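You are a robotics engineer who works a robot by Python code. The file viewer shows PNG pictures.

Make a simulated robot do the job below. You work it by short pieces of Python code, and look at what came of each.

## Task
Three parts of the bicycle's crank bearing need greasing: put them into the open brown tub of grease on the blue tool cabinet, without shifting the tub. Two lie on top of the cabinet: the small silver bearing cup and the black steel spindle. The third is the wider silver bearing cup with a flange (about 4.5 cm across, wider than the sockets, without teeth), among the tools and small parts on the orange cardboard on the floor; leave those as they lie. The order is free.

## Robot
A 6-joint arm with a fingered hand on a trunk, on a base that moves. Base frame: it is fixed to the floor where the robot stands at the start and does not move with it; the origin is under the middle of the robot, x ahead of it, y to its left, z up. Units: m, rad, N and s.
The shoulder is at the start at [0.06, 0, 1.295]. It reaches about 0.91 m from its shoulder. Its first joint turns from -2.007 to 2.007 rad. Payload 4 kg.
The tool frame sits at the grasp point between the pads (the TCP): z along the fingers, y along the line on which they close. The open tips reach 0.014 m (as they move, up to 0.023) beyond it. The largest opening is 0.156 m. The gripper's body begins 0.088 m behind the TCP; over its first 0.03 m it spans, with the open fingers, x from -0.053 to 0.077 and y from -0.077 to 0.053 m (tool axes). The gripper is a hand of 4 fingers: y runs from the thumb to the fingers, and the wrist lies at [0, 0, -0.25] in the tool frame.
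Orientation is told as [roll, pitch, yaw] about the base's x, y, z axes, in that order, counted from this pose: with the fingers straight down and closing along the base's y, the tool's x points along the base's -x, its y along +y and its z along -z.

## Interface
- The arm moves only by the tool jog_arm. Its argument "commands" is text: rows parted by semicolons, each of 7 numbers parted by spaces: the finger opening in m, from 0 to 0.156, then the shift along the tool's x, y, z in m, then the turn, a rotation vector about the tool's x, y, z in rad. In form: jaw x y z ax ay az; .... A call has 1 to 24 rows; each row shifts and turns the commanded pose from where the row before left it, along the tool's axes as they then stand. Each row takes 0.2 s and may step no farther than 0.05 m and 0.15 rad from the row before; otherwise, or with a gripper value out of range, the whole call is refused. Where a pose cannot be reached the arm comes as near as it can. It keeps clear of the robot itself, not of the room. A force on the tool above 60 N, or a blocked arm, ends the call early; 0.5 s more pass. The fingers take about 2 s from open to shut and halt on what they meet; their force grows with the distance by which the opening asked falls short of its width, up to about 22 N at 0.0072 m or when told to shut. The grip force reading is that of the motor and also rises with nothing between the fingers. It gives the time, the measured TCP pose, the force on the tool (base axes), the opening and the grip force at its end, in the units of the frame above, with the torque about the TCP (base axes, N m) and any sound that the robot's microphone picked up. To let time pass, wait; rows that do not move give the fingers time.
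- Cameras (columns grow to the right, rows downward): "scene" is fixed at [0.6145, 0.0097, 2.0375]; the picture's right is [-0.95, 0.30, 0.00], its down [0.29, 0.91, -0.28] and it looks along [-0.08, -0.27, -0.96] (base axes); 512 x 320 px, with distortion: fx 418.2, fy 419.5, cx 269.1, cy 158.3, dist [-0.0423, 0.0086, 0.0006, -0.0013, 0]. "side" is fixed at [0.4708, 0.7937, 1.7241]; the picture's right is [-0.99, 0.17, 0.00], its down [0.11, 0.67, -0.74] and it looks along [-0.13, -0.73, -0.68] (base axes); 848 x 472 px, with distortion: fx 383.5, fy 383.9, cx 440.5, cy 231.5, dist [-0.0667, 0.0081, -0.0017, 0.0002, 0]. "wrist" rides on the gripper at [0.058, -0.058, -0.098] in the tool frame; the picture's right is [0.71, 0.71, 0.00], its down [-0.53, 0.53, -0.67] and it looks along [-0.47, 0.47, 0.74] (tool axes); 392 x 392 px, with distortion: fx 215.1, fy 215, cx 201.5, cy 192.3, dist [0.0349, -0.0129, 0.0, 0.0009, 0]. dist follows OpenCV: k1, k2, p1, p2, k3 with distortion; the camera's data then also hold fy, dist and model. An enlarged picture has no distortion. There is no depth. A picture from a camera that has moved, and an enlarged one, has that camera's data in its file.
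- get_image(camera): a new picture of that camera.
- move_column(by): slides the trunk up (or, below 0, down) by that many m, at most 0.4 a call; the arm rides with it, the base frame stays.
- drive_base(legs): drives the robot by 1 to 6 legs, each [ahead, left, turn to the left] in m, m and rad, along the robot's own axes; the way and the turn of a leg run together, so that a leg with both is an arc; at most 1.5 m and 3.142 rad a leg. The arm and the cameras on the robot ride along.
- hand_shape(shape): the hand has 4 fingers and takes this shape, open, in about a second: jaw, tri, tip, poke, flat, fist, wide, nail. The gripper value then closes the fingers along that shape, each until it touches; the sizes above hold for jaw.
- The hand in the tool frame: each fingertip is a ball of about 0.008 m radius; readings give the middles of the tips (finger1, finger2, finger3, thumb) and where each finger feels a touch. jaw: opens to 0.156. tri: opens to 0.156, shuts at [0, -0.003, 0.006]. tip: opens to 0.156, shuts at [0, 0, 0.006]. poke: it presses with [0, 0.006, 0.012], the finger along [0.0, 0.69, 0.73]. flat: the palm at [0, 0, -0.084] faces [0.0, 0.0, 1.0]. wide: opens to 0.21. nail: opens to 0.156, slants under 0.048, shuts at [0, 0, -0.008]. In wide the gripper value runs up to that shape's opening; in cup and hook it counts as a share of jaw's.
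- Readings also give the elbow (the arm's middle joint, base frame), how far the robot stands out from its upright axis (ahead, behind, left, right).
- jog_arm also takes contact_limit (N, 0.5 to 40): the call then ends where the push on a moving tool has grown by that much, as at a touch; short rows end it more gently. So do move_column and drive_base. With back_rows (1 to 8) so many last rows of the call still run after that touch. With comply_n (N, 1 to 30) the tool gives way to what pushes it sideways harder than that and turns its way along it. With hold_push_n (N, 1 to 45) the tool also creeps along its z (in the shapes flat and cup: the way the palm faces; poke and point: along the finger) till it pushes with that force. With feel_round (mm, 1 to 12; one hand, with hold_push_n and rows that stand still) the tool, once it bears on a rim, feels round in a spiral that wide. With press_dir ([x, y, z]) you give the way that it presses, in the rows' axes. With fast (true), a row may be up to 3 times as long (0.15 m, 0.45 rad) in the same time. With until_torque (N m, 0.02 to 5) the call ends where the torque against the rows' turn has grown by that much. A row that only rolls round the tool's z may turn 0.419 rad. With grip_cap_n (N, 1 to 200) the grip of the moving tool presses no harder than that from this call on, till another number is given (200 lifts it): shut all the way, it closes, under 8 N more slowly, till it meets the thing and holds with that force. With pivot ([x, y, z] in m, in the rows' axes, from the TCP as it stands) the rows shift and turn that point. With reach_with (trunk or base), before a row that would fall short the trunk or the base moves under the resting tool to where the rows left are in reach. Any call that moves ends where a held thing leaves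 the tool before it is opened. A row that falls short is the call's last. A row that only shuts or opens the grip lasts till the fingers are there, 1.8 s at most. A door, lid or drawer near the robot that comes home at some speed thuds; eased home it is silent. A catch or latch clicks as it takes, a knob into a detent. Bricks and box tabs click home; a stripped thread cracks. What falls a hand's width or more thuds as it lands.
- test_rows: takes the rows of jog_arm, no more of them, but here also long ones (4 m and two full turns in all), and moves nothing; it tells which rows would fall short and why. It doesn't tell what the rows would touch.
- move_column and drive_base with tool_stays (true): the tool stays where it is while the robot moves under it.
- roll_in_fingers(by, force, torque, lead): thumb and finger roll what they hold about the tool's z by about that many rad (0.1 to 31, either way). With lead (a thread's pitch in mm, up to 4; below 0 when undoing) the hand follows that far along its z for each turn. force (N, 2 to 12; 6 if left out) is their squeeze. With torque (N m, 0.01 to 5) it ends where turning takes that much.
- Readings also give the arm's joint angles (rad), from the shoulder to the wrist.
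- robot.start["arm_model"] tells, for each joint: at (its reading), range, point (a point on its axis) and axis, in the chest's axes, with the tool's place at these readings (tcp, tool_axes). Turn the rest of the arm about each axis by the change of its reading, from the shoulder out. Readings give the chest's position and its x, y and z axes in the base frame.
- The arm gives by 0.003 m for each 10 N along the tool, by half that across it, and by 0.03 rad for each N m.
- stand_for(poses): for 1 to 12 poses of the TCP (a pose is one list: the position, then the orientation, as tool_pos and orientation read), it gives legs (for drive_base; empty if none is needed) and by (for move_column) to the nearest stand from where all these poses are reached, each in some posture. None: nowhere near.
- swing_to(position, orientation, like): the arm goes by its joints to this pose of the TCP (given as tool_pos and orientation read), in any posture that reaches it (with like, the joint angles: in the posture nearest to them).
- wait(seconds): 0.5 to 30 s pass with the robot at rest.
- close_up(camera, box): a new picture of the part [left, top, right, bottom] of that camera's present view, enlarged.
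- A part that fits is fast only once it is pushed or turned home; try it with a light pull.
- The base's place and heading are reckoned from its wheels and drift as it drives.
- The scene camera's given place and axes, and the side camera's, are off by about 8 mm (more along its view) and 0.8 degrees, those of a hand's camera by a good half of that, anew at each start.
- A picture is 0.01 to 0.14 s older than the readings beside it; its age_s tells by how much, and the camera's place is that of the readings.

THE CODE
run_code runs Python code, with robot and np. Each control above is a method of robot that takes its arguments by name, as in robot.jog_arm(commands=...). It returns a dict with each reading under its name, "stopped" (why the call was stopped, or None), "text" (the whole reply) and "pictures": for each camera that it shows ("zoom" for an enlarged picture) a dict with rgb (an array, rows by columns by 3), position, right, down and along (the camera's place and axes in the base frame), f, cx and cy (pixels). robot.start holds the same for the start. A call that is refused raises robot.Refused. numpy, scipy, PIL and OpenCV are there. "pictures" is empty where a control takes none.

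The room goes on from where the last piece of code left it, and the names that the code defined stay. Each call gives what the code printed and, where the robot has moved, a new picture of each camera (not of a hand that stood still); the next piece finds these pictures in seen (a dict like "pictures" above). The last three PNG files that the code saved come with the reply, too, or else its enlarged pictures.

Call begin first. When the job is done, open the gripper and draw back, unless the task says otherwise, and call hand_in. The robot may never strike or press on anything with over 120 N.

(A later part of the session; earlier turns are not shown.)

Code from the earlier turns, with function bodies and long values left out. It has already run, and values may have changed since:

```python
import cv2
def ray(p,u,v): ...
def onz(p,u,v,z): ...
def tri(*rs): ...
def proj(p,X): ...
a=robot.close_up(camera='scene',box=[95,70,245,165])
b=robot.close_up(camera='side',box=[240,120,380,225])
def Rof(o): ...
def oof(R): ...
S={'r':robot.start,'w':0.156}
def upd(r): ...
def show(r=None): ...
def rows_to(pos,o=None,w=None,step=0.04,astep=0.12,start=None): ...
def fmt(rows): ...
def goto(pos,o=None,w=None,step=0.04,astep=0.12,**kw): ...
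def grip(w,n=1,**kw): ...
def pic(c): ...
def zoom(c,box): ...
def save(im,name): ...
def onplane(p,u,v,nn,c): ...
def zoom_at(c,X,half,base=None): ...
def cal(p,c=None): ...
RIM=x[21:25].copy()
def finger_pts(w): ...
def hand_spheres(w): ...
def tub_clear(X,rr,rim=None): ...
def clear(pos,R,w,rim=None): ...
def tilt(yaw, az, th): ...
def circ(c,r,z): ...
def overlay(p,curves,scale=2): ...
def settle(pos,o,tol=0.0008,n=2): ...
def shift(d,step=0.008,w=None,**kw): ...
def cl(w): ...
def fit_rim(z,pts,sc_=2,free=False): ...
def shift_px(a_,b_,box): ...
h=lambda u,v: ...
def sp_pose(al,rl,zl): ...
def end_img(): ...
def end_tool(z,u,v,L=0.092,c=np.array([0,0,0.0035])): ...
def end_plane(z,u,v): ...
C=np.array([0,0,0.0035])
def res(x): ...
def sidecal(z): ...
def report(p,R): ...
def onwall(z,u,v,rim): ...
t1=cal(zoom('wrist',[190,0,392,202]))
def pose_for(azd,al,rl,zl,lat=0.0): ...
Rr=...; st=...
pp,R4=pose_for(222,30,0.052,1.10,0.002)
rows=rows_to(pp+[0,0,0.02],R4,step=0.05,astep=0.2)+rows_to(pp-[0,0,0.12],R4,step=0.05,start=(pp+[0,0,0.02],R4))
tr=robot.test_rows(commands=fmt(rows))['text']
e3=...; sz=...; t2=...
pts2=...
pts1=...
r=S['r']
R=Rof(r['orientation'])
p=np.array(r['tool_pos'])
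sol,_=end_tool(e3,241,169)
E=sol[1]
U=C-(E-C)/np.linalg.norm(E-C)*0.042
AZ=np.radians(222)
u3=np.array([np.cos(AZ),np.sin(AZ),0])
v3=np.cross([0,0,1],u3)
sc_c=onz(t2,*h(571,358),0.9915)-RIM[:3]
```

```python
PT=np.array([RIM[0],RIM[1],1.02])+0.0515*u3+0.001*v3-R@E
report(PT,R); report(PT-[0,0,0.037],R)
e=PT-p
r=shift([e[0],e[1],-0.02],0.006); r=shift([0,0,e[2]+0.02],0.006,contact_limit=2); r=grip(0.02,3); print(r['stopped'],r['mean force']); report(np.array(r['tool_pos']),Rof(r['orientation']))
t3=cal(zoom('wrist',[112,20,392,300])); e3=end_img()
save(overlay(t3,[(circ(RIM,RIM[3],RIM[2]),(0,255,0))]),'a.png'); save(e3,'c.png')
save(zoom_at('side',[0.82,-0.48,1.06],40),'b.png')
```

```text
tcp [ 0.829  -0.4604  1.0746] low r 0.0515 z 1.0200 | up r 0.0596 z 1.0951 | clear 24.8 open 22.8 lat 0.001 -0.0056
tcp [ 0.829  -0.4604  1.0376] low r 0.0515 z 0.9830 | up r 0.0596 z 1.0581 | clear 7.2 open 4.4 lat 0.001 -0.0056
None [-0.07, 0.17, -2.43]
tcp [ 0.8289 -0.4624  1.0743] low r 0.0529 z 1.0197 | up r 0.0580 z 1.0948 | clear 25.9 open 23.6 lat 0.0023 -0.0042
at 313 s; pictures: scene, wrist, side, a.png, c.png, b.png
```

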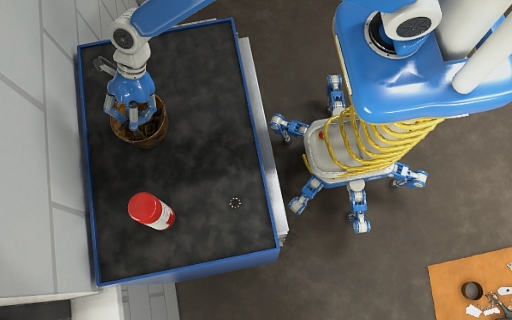

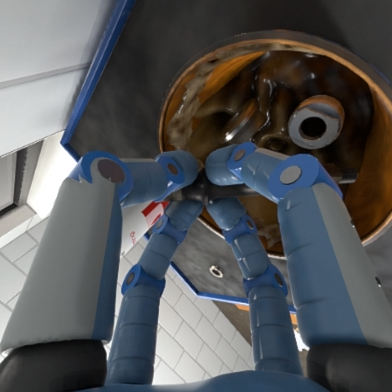

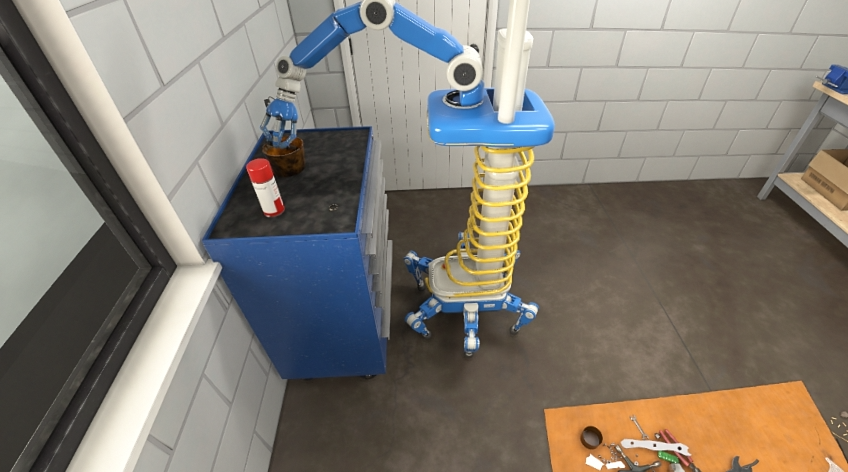

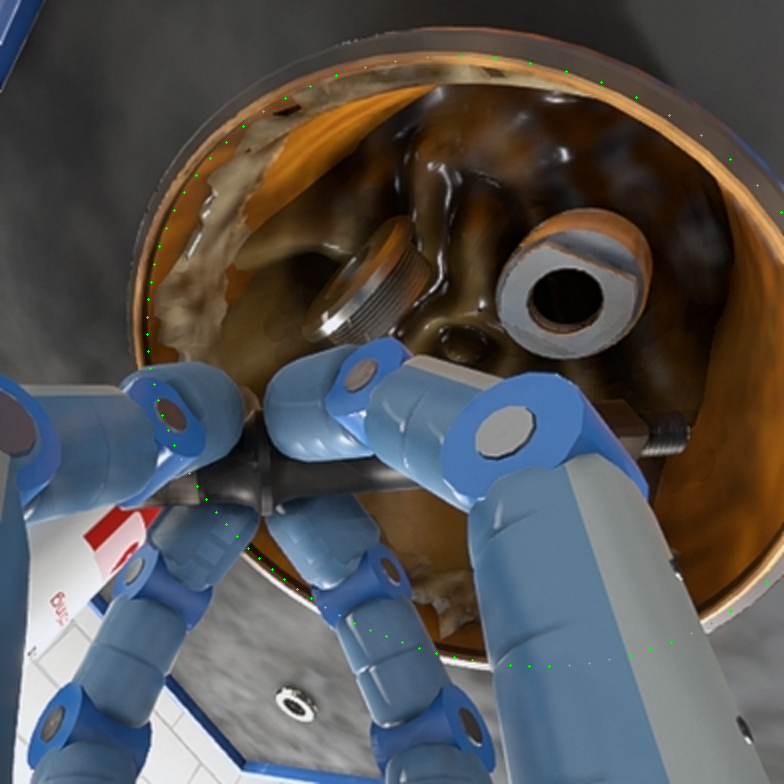

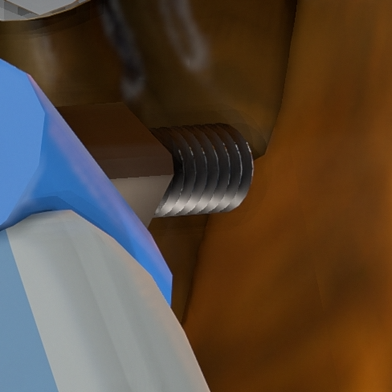

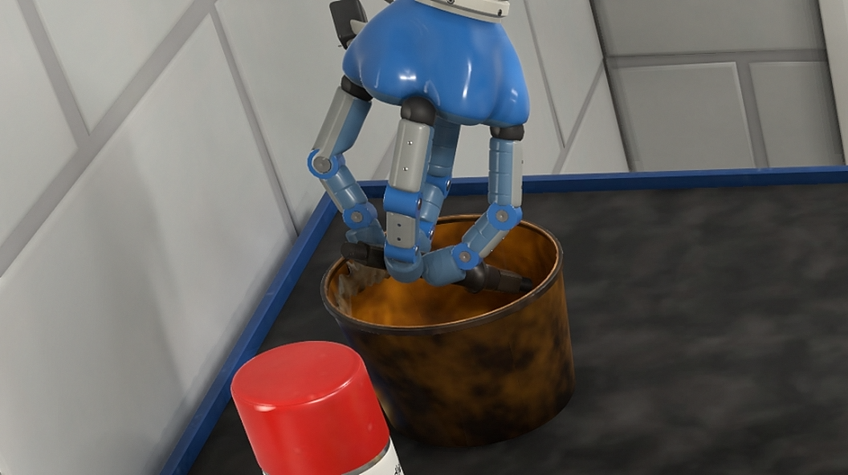

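```python
pts3=[(450,56),(330,70),(250,107),(180,178),(142,280),(140,350),(560,72),(650,110),(730,167),(778,220),(720,613),(775,575),(460,658),(290,589)]
print(RIM,fit_rim(t3,pts3),fit_rim(t3,pts3,free=True)); RIM[:2]=(RIM[:2]+2*fit_rim(t3,pts3)[0])/3
sol,_=end_tool(e3,240,167); E=sol[1]; U=C-(E-C)/np.linalg.norm(E-C)*0.042
r=S['r']; report(np.array(r['tool_pos']),Rof(r['orientation']))
def step_down(dz,rl,lat):
    r=S['r']; L=np.array(r['tool_pos'])+Rof(r['orientation'])@E
    e=np.r_[RIM[:2],0]+rl*u3+lat*v3-L; e*=0.5; e[2]=-dz
    r=shift(e,0.002,contact_limit=2.2); st=r['stopped']; r=grip(0.02,5)
    print(r['mean force'],r['wrist_torque'],round(np.abs(np.array(r['touch'],dtype=float)).max(),3),end=' '); report(np.array(r['tool_pos']),Rof(r['orientation']))
    return st,r
ims=[]
for i,dz in enumerate([0.008,0.008,0.005,0.004,0.003,0.003,0.003,0.003,0.003,0.003]):
    st,r=step_down(dz,0.0525,0.001)
    ims.append(cv2.resize(zoom('wrist',[292,115,392,215])['rgb'],(300,300)))
    if st or r['mean force'][2]>-1.5 or r['tool_pos'][2]<1.035: break
while len(ims)%5: ims.append(np.zeros_like(ims[0]))
save(np.vstack([np.hstack(ims[i:i+5]) for i in range(0,len(ims),5)]),'a.png')
save(zoom_at('side',[0.82,-0.48,1.06],40),'b.png')
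```

```text
[ 0.8144 -0.4783  1.0523  0.0689] (array([ 0.8156, -0.4772]), np.float64(0.0005619813542590817)) (array([ 0.8157, -0.4777,  1.0537]), np.float64(0.0003909515326317253))
tcp [ 0.8289 -0.4624  1.0743] low r 0.0531 z 1.0183 | up r 0.0565 z 1.0955 | clear 26.7 open 24.2 lat 0.0003 -0.0032
[0.02, -0.13, -2.31] [0.02, -0.01, 0.01] 0.013 tcp [ 0.8303 -0.4611  1.0669] low r 0.0512 z 1.0109 | up r 0.0584 z 1.0881 | clear 20.6 open 17.4 lat 0.0003 -0.0032
[-0.18, -0.22, -2.21] [0.01, 0.0, -0.01] 0.013 tcp [ 0.8303 -0.462   1.0587] low r 0.0518 z 1.0027 | up r 0.0578 z 1.0798 | clear 17.5 open 12.6 lat 0.001 -0.0026
[0.26, 0.01, -2.17] [0.02, -0.08, 0.0] 0.014 tcp [ 0.8284 -0.4639  1.0534] low r 0.0545 z 0.9974 | up r 0.0551 z 1.0746 | clear 13.2 open 10.6 lat 0.0011 -0.0024
[-0.01, 0.05, -2.39] [0.03, -0.05, -0.01] 0.013 tcp [ 0.8302 -0.4626  1.0494] low r 0.0523 z 0.9934 | up r 0.0573 z 1.0706 | clear 12.1 open 9.3 lat 0.0013 -0.0022
[-0.23, -0.04, -2.28] [0.04, -0.04, -0.01] 0.013 tcp [ 0.8298 -0.4637  1.0472] low r 0.0533 z 0.9912 | up r 0.0562 z 1.0684 | clear 10.7 open 7.9 lat 0.0019 -0.0016
[-0.19, -0.23, -1.25] [0.01, -0.01, -0.05] 0.012 tcp [ 0.8292 -0.4612  1.0437] low r 0.0521 z 0.9878 | up r 0.0576 z 1.0648 | clear 8.4 open 5.6 lat -0.0004 -0.0039
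at 329 s; pictures: scene, wrist, side, a.png, b.png
```

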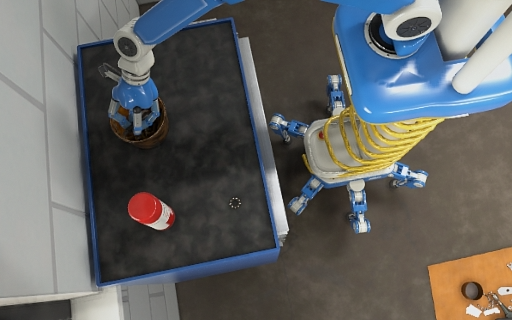

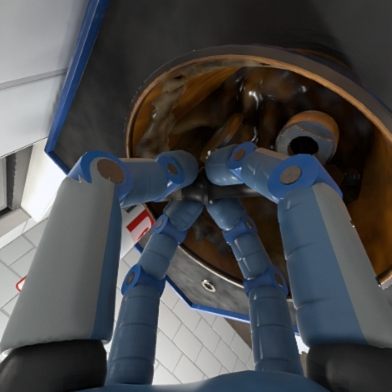

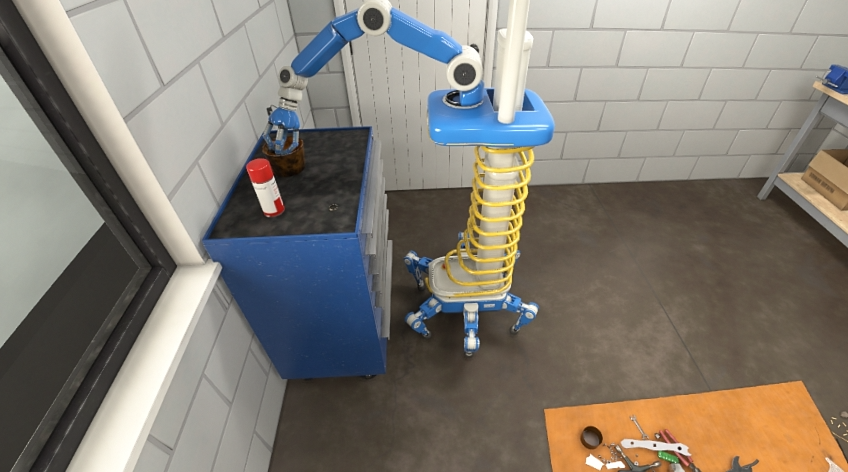

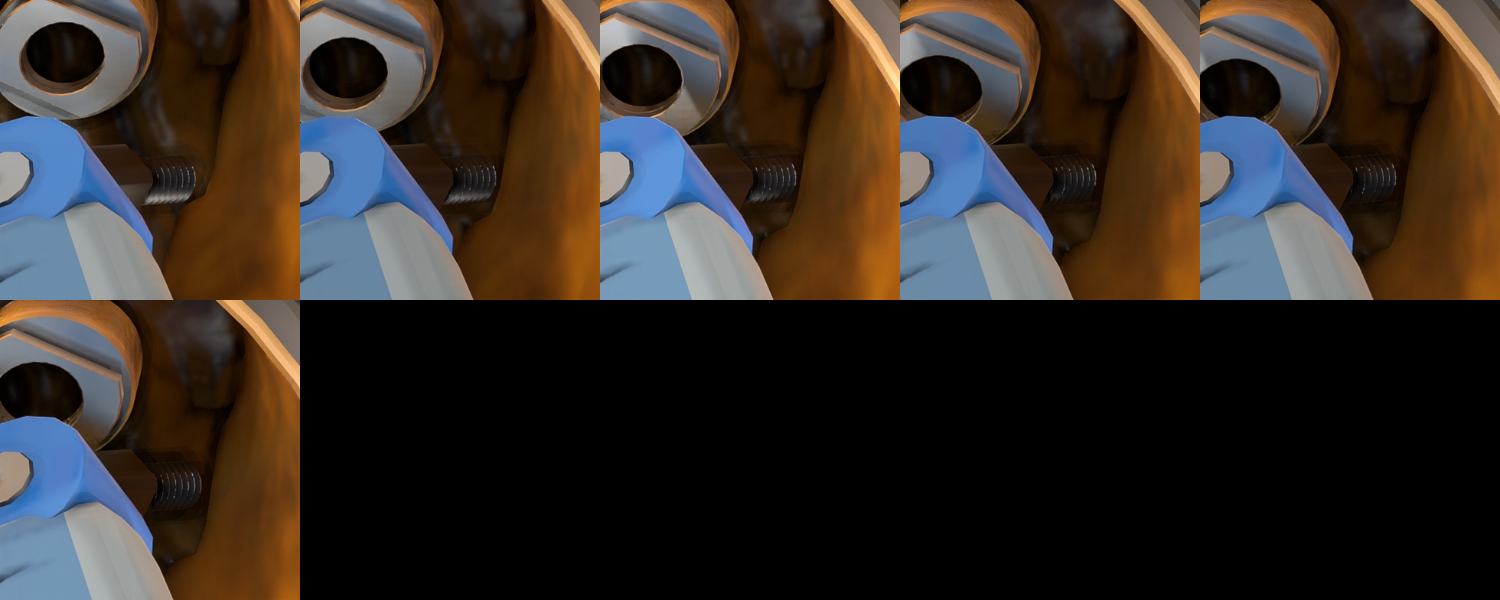

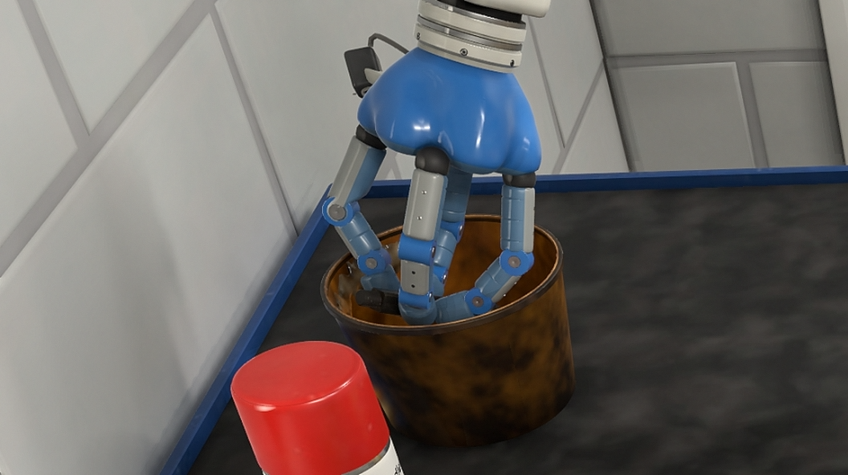

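```python
r=S['r']; R=Rof(r['orientation']); p=np.array(r['tool_pos'])
e4=end_img(); save(e4,'c.png')
def fclear(p,R,w):
    H,rr=hand_spheres(w); rr=rr.copy()
    for k in range(4): rr[k*18+4:k*18+8]+=0.0015
    c=tub_clear(H@R.T+p,rr); return np.round([c[k*18:(k+1)*18].min()*1000 for k in range(4)],1)
print(fclear(p,R,0.028),fclear(p,R,0.040))
def at_along(p,R,s):
    L=p+R@E; Uw=p+R@U; a0=(L-RIM[:3])@u3; a1=(Uw-RIM[:3])@u3; X=L+(Uw-L)*(s-a0)/(a1-a0); return X
print('pivot',at_along(p,R,0.028)-np.r_[RIM[:2],0])
zp=at_along(p,R,0.028)[2]
for al in (30,28,26,24,22):
    for rl in (0.054,0.056):
        pp,Rr=pose_for(222,al,rl,0.99,0.0); pp[2]+=zp-at_along(pp,Rr,0.028)[2]
        print(al,fclear(pp,Rr,0.028),fclear(pp,Rr,0.040),end=' '); report(pp,Rr)
```

```text
[10.6  6.9 12.9 15.3] [ 8.5  4.8  8.9 11.4]
pivot [-0.0216 -0.0179  1.0047]
30 [ 8.9  5.3 14.  16.6] [ 6.8  3.1 10.2 12.8] tcp [ 0.8279 -0.4627  1.0424] low r 0.0540 z 0.9864 | up r 0.0556 z 1.0636 | clear 6.8 open 3.9 lat -0.0 -0.0037
30 [ 7.3  3.7 15.  17.8] [ 5.1  1.5 11.4 14.1] tcp [ 0.8264 -0.464   1.041 ] low r 0.0560 z 0.9850 | up r 0.0536 z 1.0622 | clear 5.2 open 2.3 lat 0.0 -0.0037
28 [10.7  6.9 11.4 13.9] [ 8.5  4.7  7.7 10.2] tcp [ 0.8293 -0.4614  1.0412] low r 0.0540 z 0.9877 | up r 0.0582 z 1.0611 | clear 8.4 open 5.5 lat -0.0 -0.0037
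28 [ 9.   5.3 12.4 15.1] [ 6.9  3.2  8.9 11.5] tcp [ 0.8278 -0.4628  1.0398] low r 0.0560 z 0.9864 | up r 0.0562 z 1.0597 | clear 6.8 open 4.0 lat 0.0 -0.0037
26 [12.2  8.3  8.8 11.2] [10.1  6.2  5.2  7.6] tcp [ 0.8307 -0.4602  1.0398] low r 0.0540 z 0.9890 | up r 0.0607 z 1.0584 | clear 8.8 open 3.9 lat -0.0 -0.0037
26 [10.7  6.9  9.9 12.4] [8.6 4.7 6.4 9. ] tcp [ 0.8292 -0.4615  1.0385] low r 0.0560 z 0.9878 | up r 0.0587 z 1.0572 | clear 8.4 open 5.1 lat 0.0 -0.0037
24 [13.7  9.6  6.1  8.5] [11.5  7.5  2.6  5. ] tcp [ 0.832  -0.459   1.0383] low r 0.0540 z 0.9902 | up r 0.0630 z 1.0555 | clear 6.1 open 1.3 lat -0.0 -0.0037
24 [12.3  8.3  7.4  9.9] [10.1  6.2  3.8  6.3] tcp [ 0.8305 -0.4604  1.0371] low r 0.0560 z 0.9891 | up r 0.0610 z 1.0544 | clear 7.4 open 2.6 lat 0.0 -0.0037
22 [15.  10.8  3.6  5.9] [12.9  8.7 -0.   2.3] tcp [ 0.8332 -0.458   1.0366] low r 0.0540 z 0.9914 | up r 0.0652 z 1.0526 | clear 3.6 open -1.1 lat -0.0 -0.0037
22 [13.7  9.6  5.   7.5] [11.5  7.4  1.2  3.7] tcp [ 0.8317 -0.4593  1.0356] low r 0.0560 z 0.9903 | up r 0.0632 z 1.0516 | clear 5.0 open -0.0 lat 0.0 -0.0037
at 329 s; pictures: c.png
```

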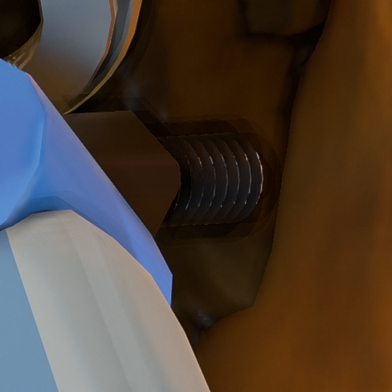

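```python
r=shift([0,0,0.006],0.002); r=grip(0.02,3)
e4=end_img(); save(e4,'c.png')
AZ=np.radians(218); u3=np.array([np.cos(AZ),np.sin(AZ),0]); v3=np.cross([0,0,1],u3)
sol,_=end_tool(e4,246,173); E=sol[1]; U=C-(E-C)/np.linalg.norm(E-C)*0.042; print(E)
pp,R5=pose_for(218,27,0.0545,0.997,0.001); print(fclear(pp,R5,0.028)); report(pp,R5)
r=goto(pp,R5,step=0.002,astep=0.02,contact_limit=2.5); r=grip(0.02,4); print(r['mean force']); report(np.array(r['tool_pos']),Rof(r['orientation']))
t4=cal(zoom('wrist',[112,20,392,300])); e4=end_img(); save(e4,'c.png')
save(overlay(t4,[(circ(RIM,RIM[3],RIM[2]),(0,255,0))]),'a.png')
```

```text
[0.0675 0.0623 0.0089]
[14.4 10.7 11.4 13.7]
tcp [ 0.8319 -0.4612  1.0466] low r 0.0545 z 0.9970 | up r 0.0612 z 1.0647 | clear 11.4 open 6.0 lat 0.001 -0.0043
[0.15, 0.2, -2.3]
tcp [ 0.8317 -0.4623  1.0474] low r 0.0553 z 0.9977 | up r 0.0603 z 1.0656 | clear 12.8 open 7.2 lat 0.0017 -0.0035
at 334 s; pictures: scene, wrist, side, c.png, a.png
```

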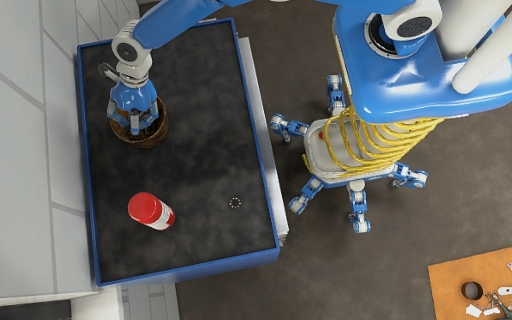

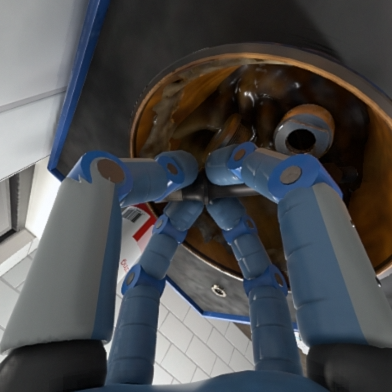

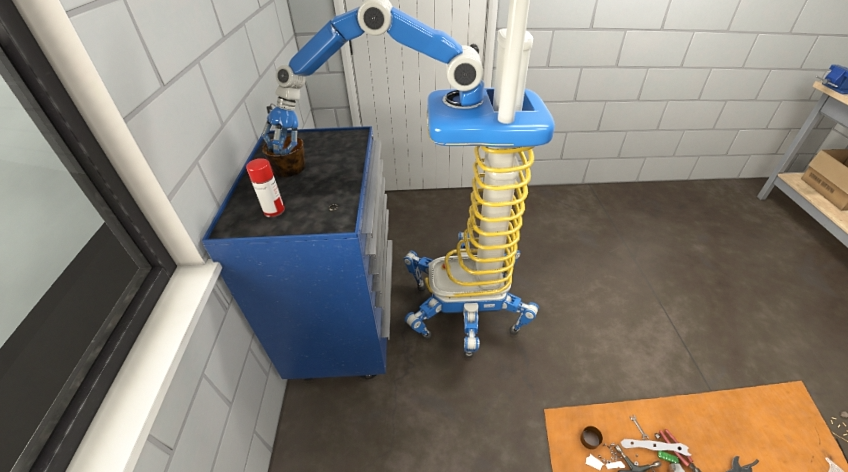

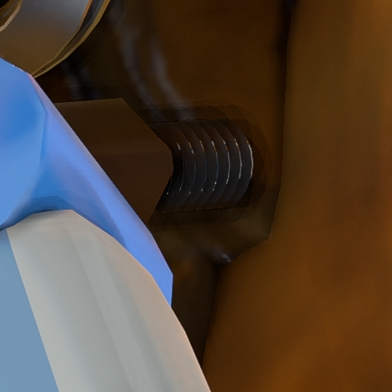

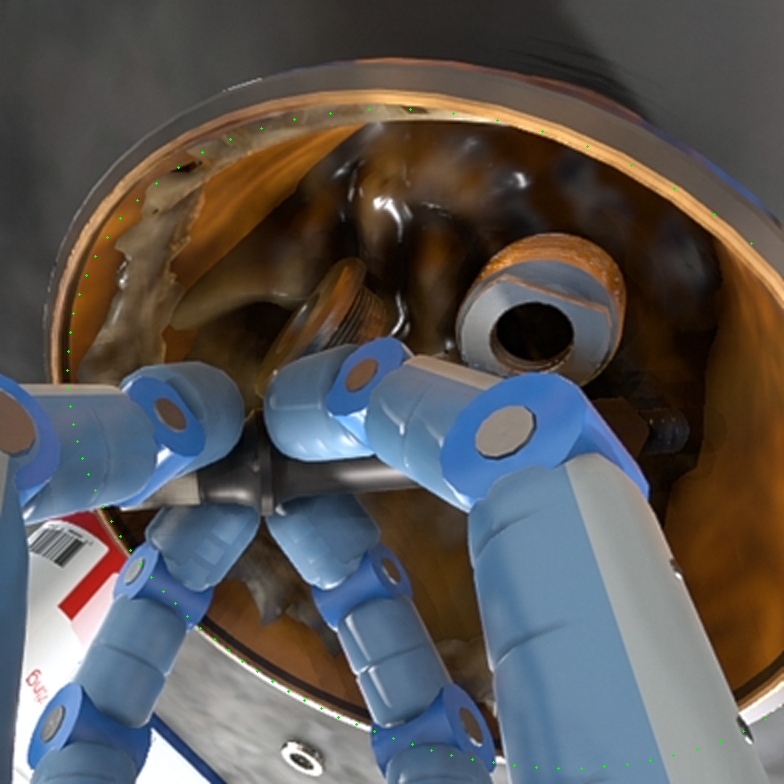

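```python
pts4=[(400,98),(300,104),(200,139),(120,197),(72,280),(60,360),(500,115),(590,146),(680,196),(770,270),(750,712),(778,693),(280,687),(350,722),(215,643),(115,535)]
f4=fit_rim(t4,pts4,free=True); print(RIM,fit_rim(t4,pts4),f4)
RIM[:3]=f4[0]
sol,_=end_tool(e4,241,165); E=sol[1]; U=C-(E-C)/np.linalg.norm(E-C)*0.042; print(E)
r=S['r']; report(np.array(r['tool_pos']),Rof(r['orientation']))
ims=[]
for i,dz in enumerate([0.003,0.003,0.002,0.002,0.002,0.002,0.002]):
    st,r=step_down(dz,0.0555,0.001)
    print('   ',fclear(np.array(r['tool_pos']),Rof(r['orientation']),0.040))
    ims.append(cv2.resize(end_img()['rgb'],(300,300)))
    if st or r['mean force'][2]>-1.5 or r['tool_pos'][2]<1.036: break
while len(ims)%4: ims.append(np.zeros_like(ims[0]))
save(np.vstack([np.hstack(ims[i:i+4]) for i in range(0,len(ims),4)]),'a.png')
save(zoom_at('side',[0.82,-0.48,1.06],40),'b.png')
```

```text
[ 0.8152 -0.4776  1.0523  0.0689] (array([ 0.8171, -0.4766]), np.float64(0.000293018282028309)) (array([ 0.8171, -0.4768,  1.0526]), np.float64(0.00027258598830150855))
[0.0676 0.0614 0.0144]
tcp [ 0.8317 -0.4623  1.0474] low r 0.0542 z 0.9930 | up r 0.0570 z 1.0677 | clear 11.2 open 8.5 lat 0.0019 -0.0045
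[0.04, -0.14, -2.28] [0.03, 0.0, 0.0] 0.013 tcp [ 0.8323 -0.462   1.0435] low r 0.0535 z 0.9889 | up r 0.0576 z 1.0639 | clear 9.7 open 6.9 lat 0.002 -0.0043
    [ 9.1  6.1  8.4 10.5]
[-0.07, -0.13, -2.45] [0.04, -0.02, 0.02] 0.013 tcp [ 0.8304 -0.4624  1.0414] low r 0.0552 z 0.9868 | up r 0.0560 z 1.0618 | clear 7.2 open 4.4 lat 0.0012 -0.0052
    [ 8.   3.6  8.7 11.8]
[-0.39, -0.26, -2.35] [0.02, 0.0, 0.01] 0.013 tcp [ 0.8311 -0.4627  1.0384] low r 0.0550 z 0.9840 | up r 0.0563 z 1.0587 | clear 7.1 open 4.3 lat 0.0018 -0.0045
    [ 7.1  3.5  7.8 10.3]
[-0.02, 0.14, -2.6] [0.06, -0.03, 0.01] 0.013 tcp [ 0.829  -0.4637  1.0374] low r 0.0572 z 0.9830 | up r 0.0541 z 1.0577 | clear 5.1 open 2.3 lat 0.0013 -0.005
    [ 5.7  1.5  8.9 12. ]
[-0.09, 0.16, -2.2] [0.04, -0.05, 0.02] 0.012 tcp [ 0.8287 -0.461   1.0348] low r 0.0558 z 0.9804 | up r 0.0558 z 1.0551 | clear 3.8 open 1.1 lat -0.0011 -0.0073
    [ 7.9  0.3  5.6 11.4]
at 346 s; pictures: scene, wrist, side, a.png, b.png
```

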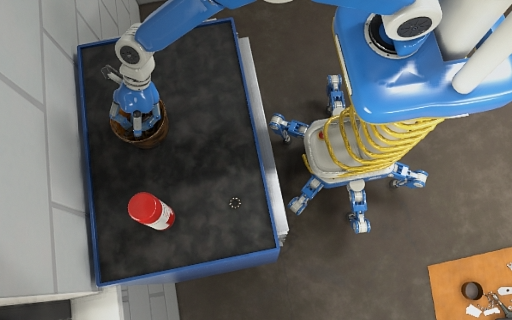

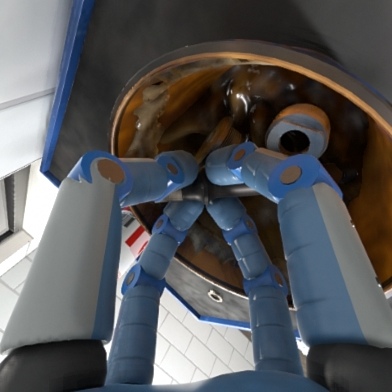

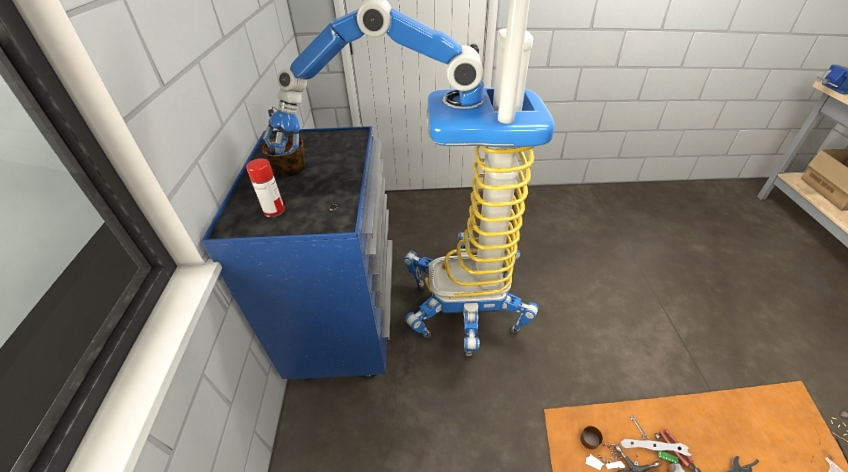

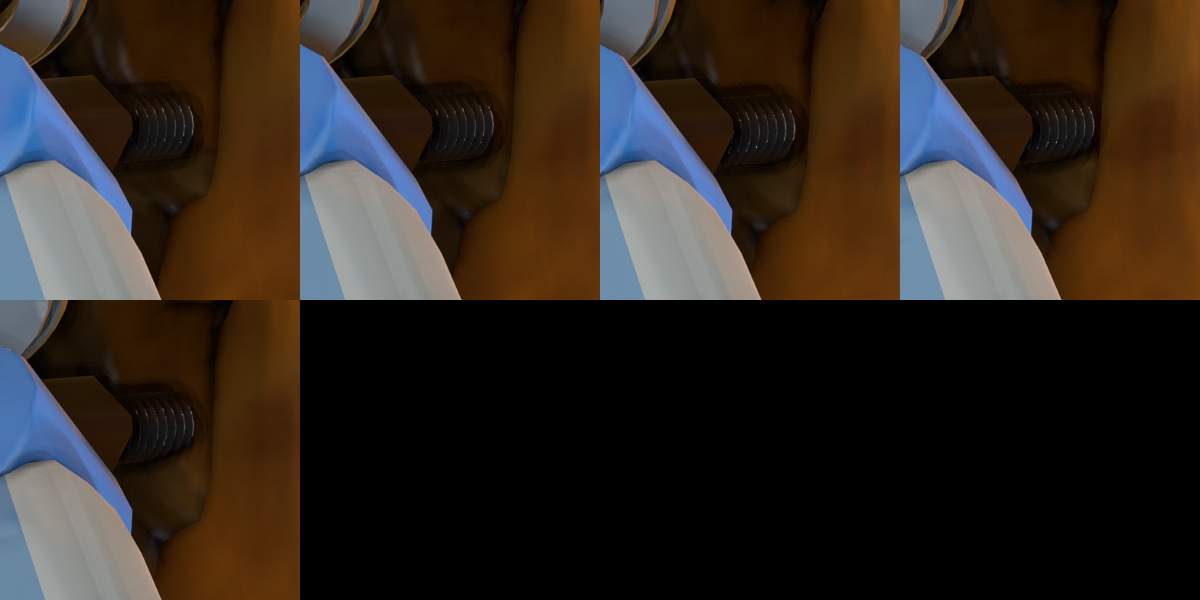

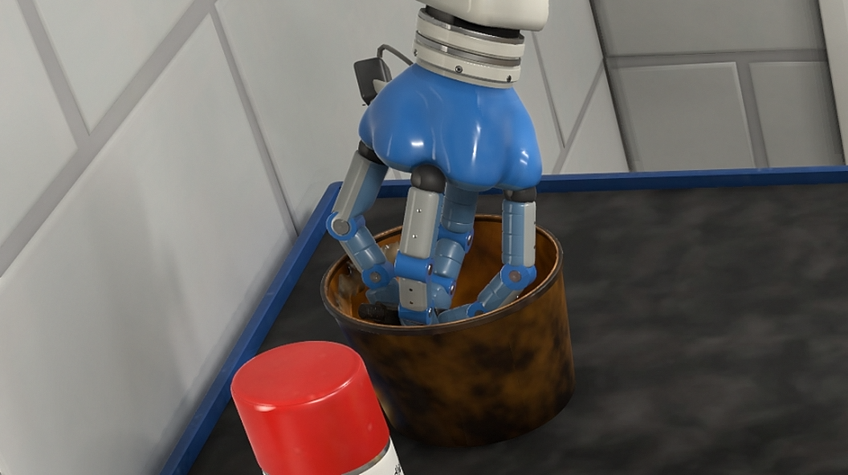

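```python
for k in range(3):
    r=S['r']; fc=fclear(np.array(r['tool_pos']),Rof(r['orientation']),0.038)
    if fc.min()>2.8: break
    L=np.array(r['tool_pos'])+Rof(r['orientation'])@E
    e=np.r_[RIM[:2],0]+0.0545*u3+0.0025*v3-L; e*=0.6; e[2]=0
    r=shift(e,0.002,contact_limit=2.2); r=grip(0.02,4); print(r['mean force'],fclear(np.array(r['tool_pos']),Rof(r['orientation']),0.038),end=' '); report(np.array(r['tool_pos']),Rof(r['orientation']))
r=S['r']; fc=fclear(np.array(r['tool_pos']),Rof(r['orientation']),0.038); print(fc)
if fc.min()>2.0:
    r=grip(0.038,5); print(r['text'])
save(zoom_at('side',[0.82,-0.48,1.06],40),'b.png')
save(zoom('wrist',[112,20,392,300]),'a.png')
```

```text
[0.01, 0.1, -2.15] [ 6.3  3.6  8.3 10.2] tcp [ 0.8311 -0.4635  1.0357] low r 0.0555 z 0.9813 | up r 0.0558 z 1.0560 | clear 6.9 open 4.1 lat 0.0024 -0.0039
[ 6.3  3.6  8.3 10.2]
t: 350.4
tool_pos: [0.8312, -0.4635, 1.0356]
orientation: [-0.344, -0.331, 1.507]
contact_force: [0.0, 0.5, -0.2]
mean force: [-0.04, 0.11, -0.51]
wrist_torque: [-0.01, -0.03, 0.01]
width: 0.038
grip_force: 0.0
shape: jaw
fingertips: [[0.0272, 0.0008, 0.0058], [0.0006, 0.0271, 0.0063], [-0.0271, 0.0005, 0.006], [0.0002, -0.0269, 0.0063]]
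joint angles: [0.049, 0.941, 0.0, 1.299, 0.586, 0.658, 2.672]
elbow: [0.4482, -0.4852, 1.4459]
joints allow a turn about the tool's z of: [0.349, -5.585]
trunk travel left (down, up): [-0.848, 0.142]
robot x, y, heading: [0.1202, -0.4355, -0.117]
stands out: [0.764, 0.325, 0.373, 0.373]
chest position: [0.1217, -0.432, 1.2937]
chest axes: [[0.9931, -0.1169, -0.0001], [0.1169, 0.9931, 0.0], [0.0001, 0.0, 1.0]]
at 350 s; pictures: scene, wrist, side, b.png, a.png
```

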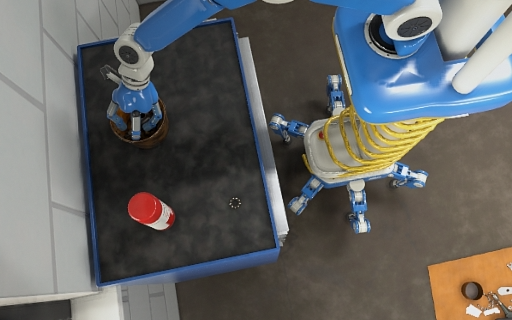

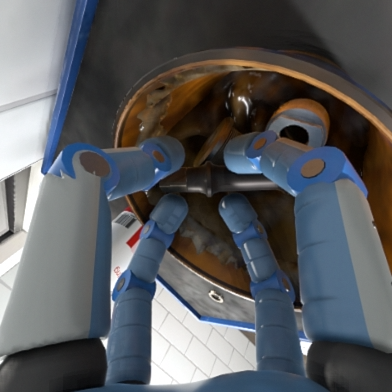

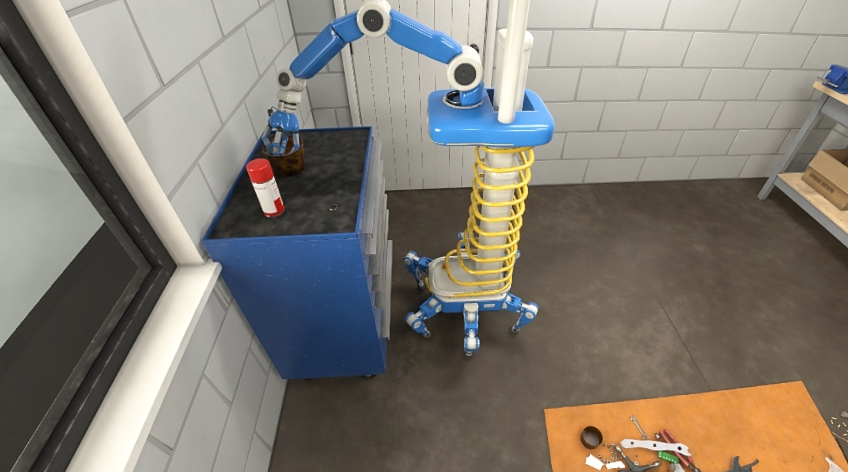

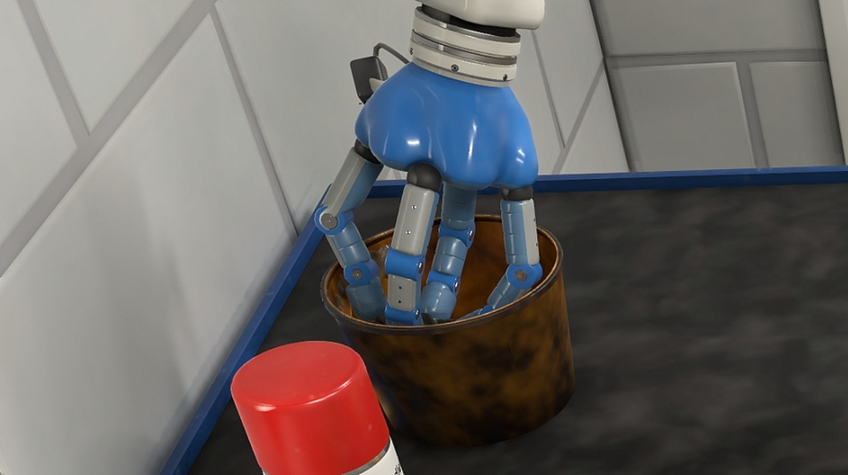

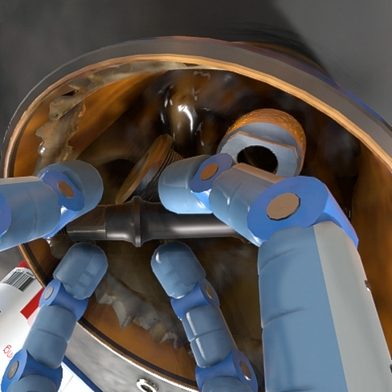

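```python
r=shift([0,0,0.03],0.004,contact_limit=2.5); print(r['stopped'],r.get('touch'),r['tool_pos'])
r=shift([0,0,0.09],0.012); r=grip(0.156,2); print(r['mean force'],r['tool_pos'])
v1=cal(zoom('wrist',[172,0,392,220]))
r=goto([0.79,-0.475,1.19],[0,0,np.radians(83)],step=0.02,astep=0.08); r=grip(0.156,2)
v2=cal(zoom_at('wrist',[RIM[0],RIM[1],1.02],85))
save(np.hstack([overlay(v,[(circ(RIM,RIM[3],RIM[2]),(0,255,0))]) for v in (v1,v2)]),'a.png')
now=zoom('side',[240,120,380,225]); save(now,'b.png')
print('tub shift px',shift_px(b['pictures']['zoom']['rgb'],now['rgb'],(300,175,415,262)))
```

```text
None None [0.8311, -0.4614, 1.0639]
[0.03, -0.06, 0.04] [0.8312, -0.46, 1.1545]
tub shift px (array([2.3814, 0.9445], dtype=float32), 0.9806937518713484)
at 358 s; pictures: scene, wrist, side, a.png, b.png
```

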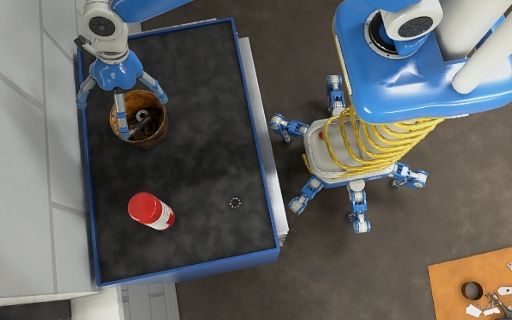

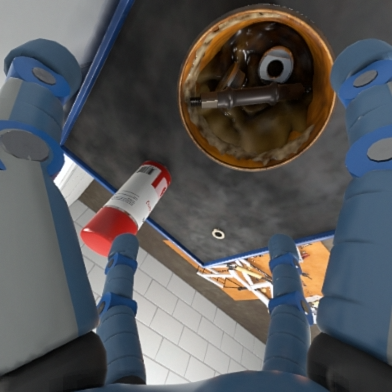

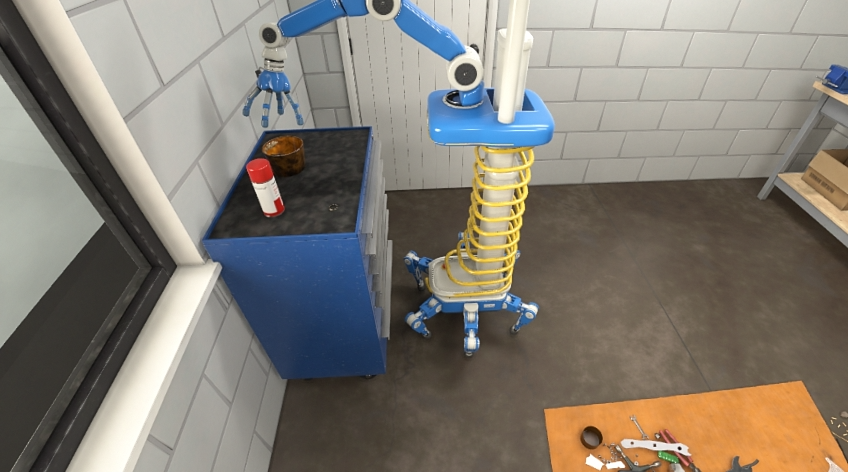

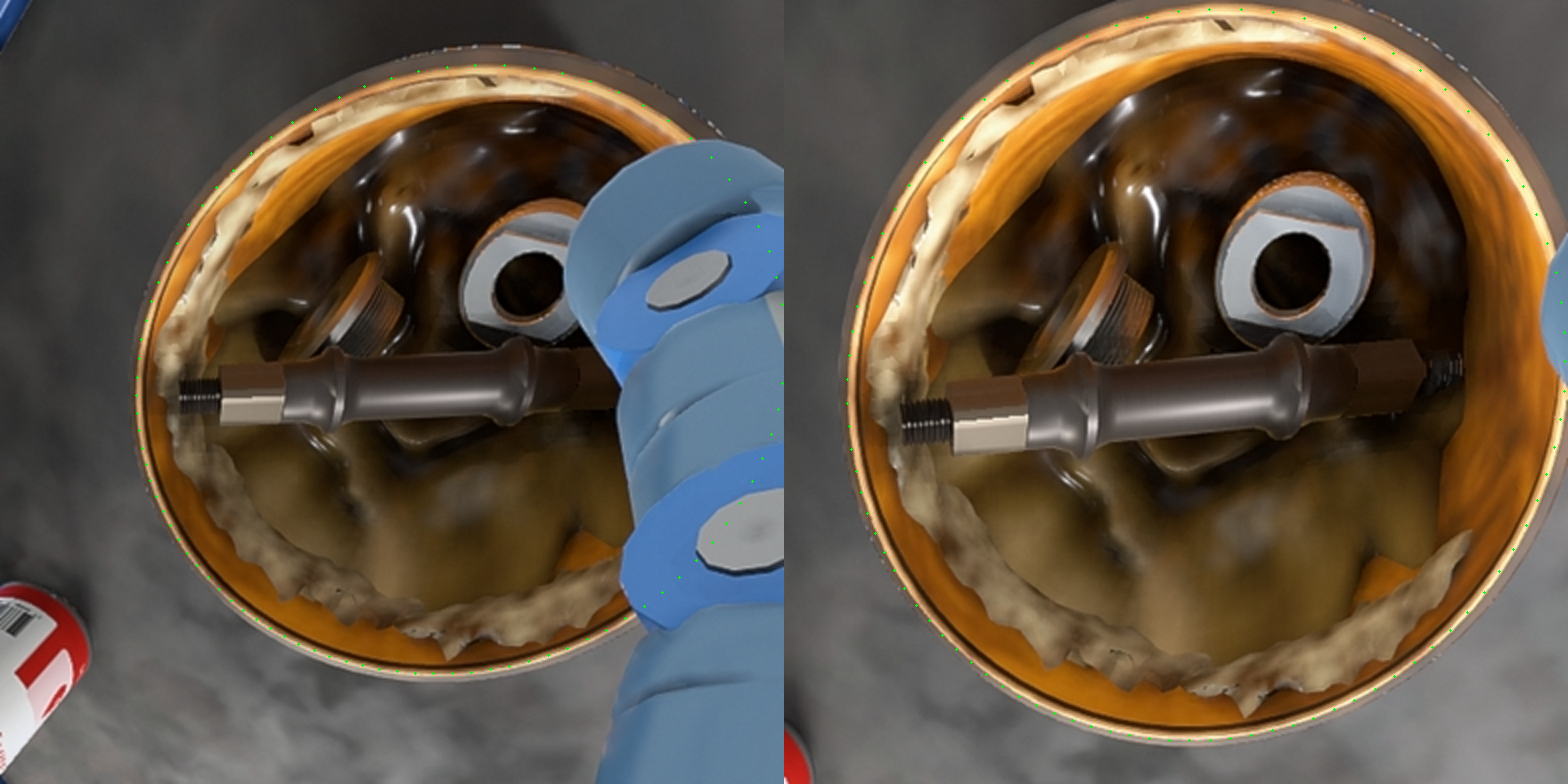

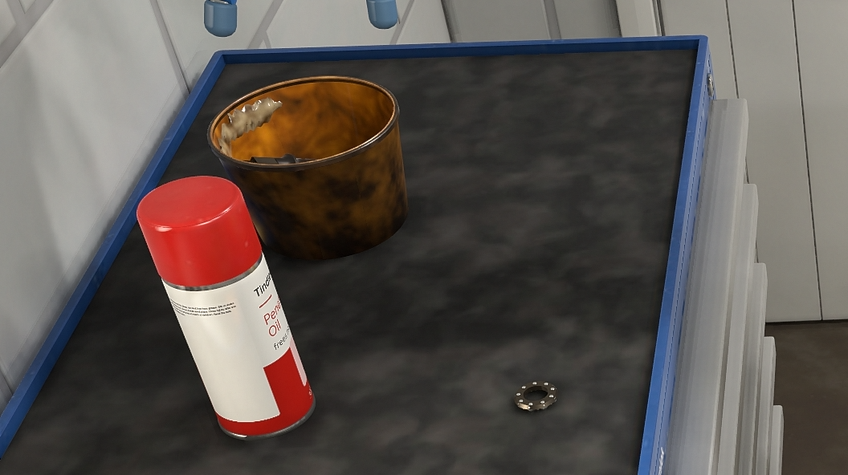

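```python
r=goto([0.60,-0.60,1.28],[0,0,np.radians(100)],step=0.03)
s1=zoom('scene',[95,70,245,165])
r=upd(robot.wait(seconds=5)); show()
s2=zoom('scene',[95,70,245,165])
print('tub shift in scene px (0.8 mm each)',shift_px(a['pictures']['zoom']['rgb'],s2['rgb'],(40,55,250,120)))
save(np.hstack([s1['rgb'][:,:300],s2['rgb'][:,:300]]),'a.png')
save(zoom('side',[520,360,848,472]),'b.png')
```

```text
{'t': 365.6, 'stopped': None, 'tool_pos': [0.5993, -0.6001, 1.2806], 'orientation': [0.0, -0.001, 1.745], 'contact_force': [1.5, 0.1, -0.2], 'wrist_torque': [-0.01, 0.01, 0.03], 'width': 0.1534, 'grip_force': 0.1}
tub shift in scene px (0.8 mm each) (array([3.6158, 0.5629], dtype=float32), 0.9646303561619984)
at 366 s; pictures: scene, wrist, side, a.png, b.png
```

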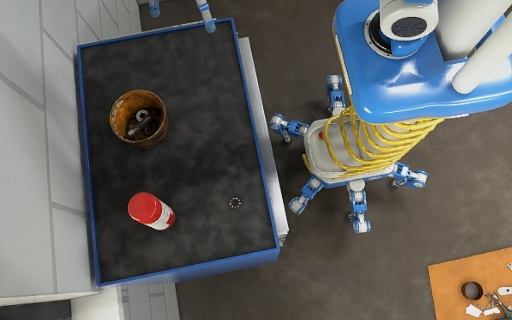

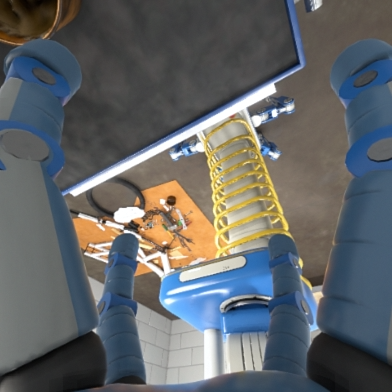

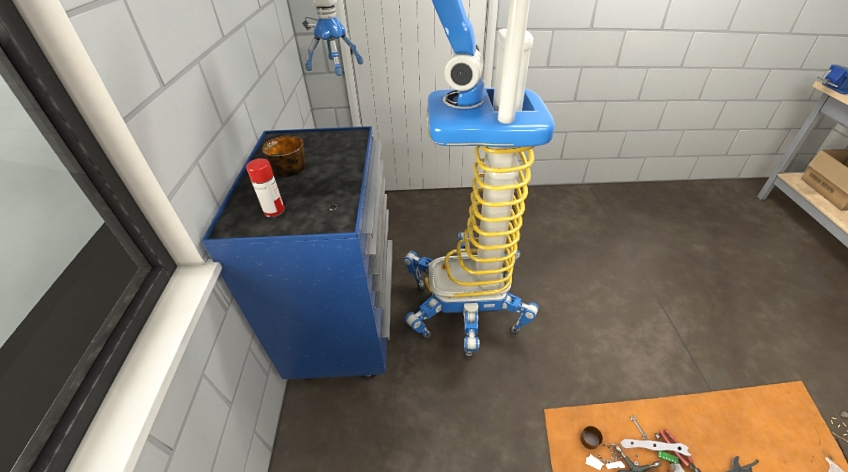

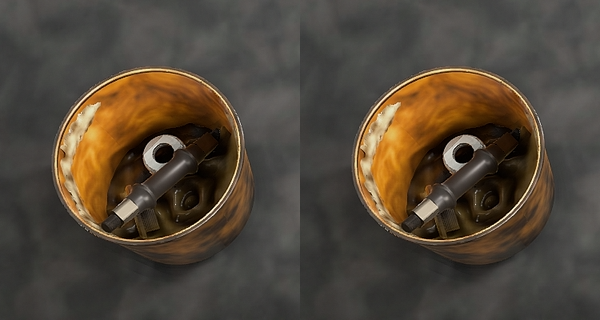

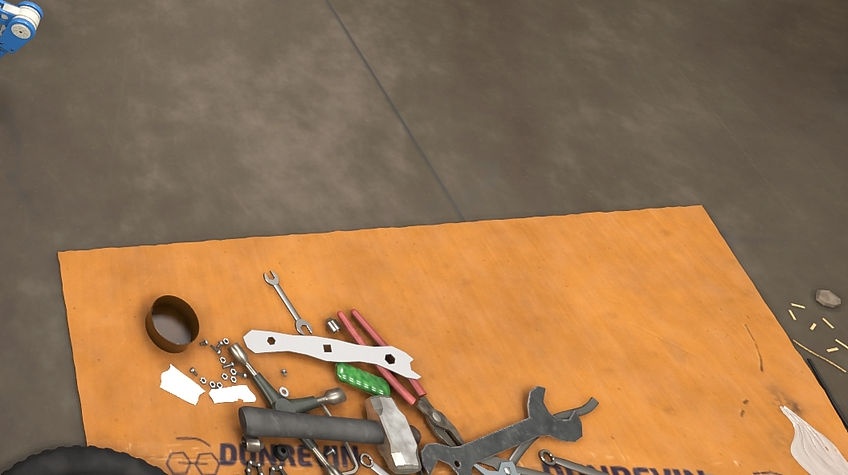

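Request:
hand_in()

```text
Handed in.
```

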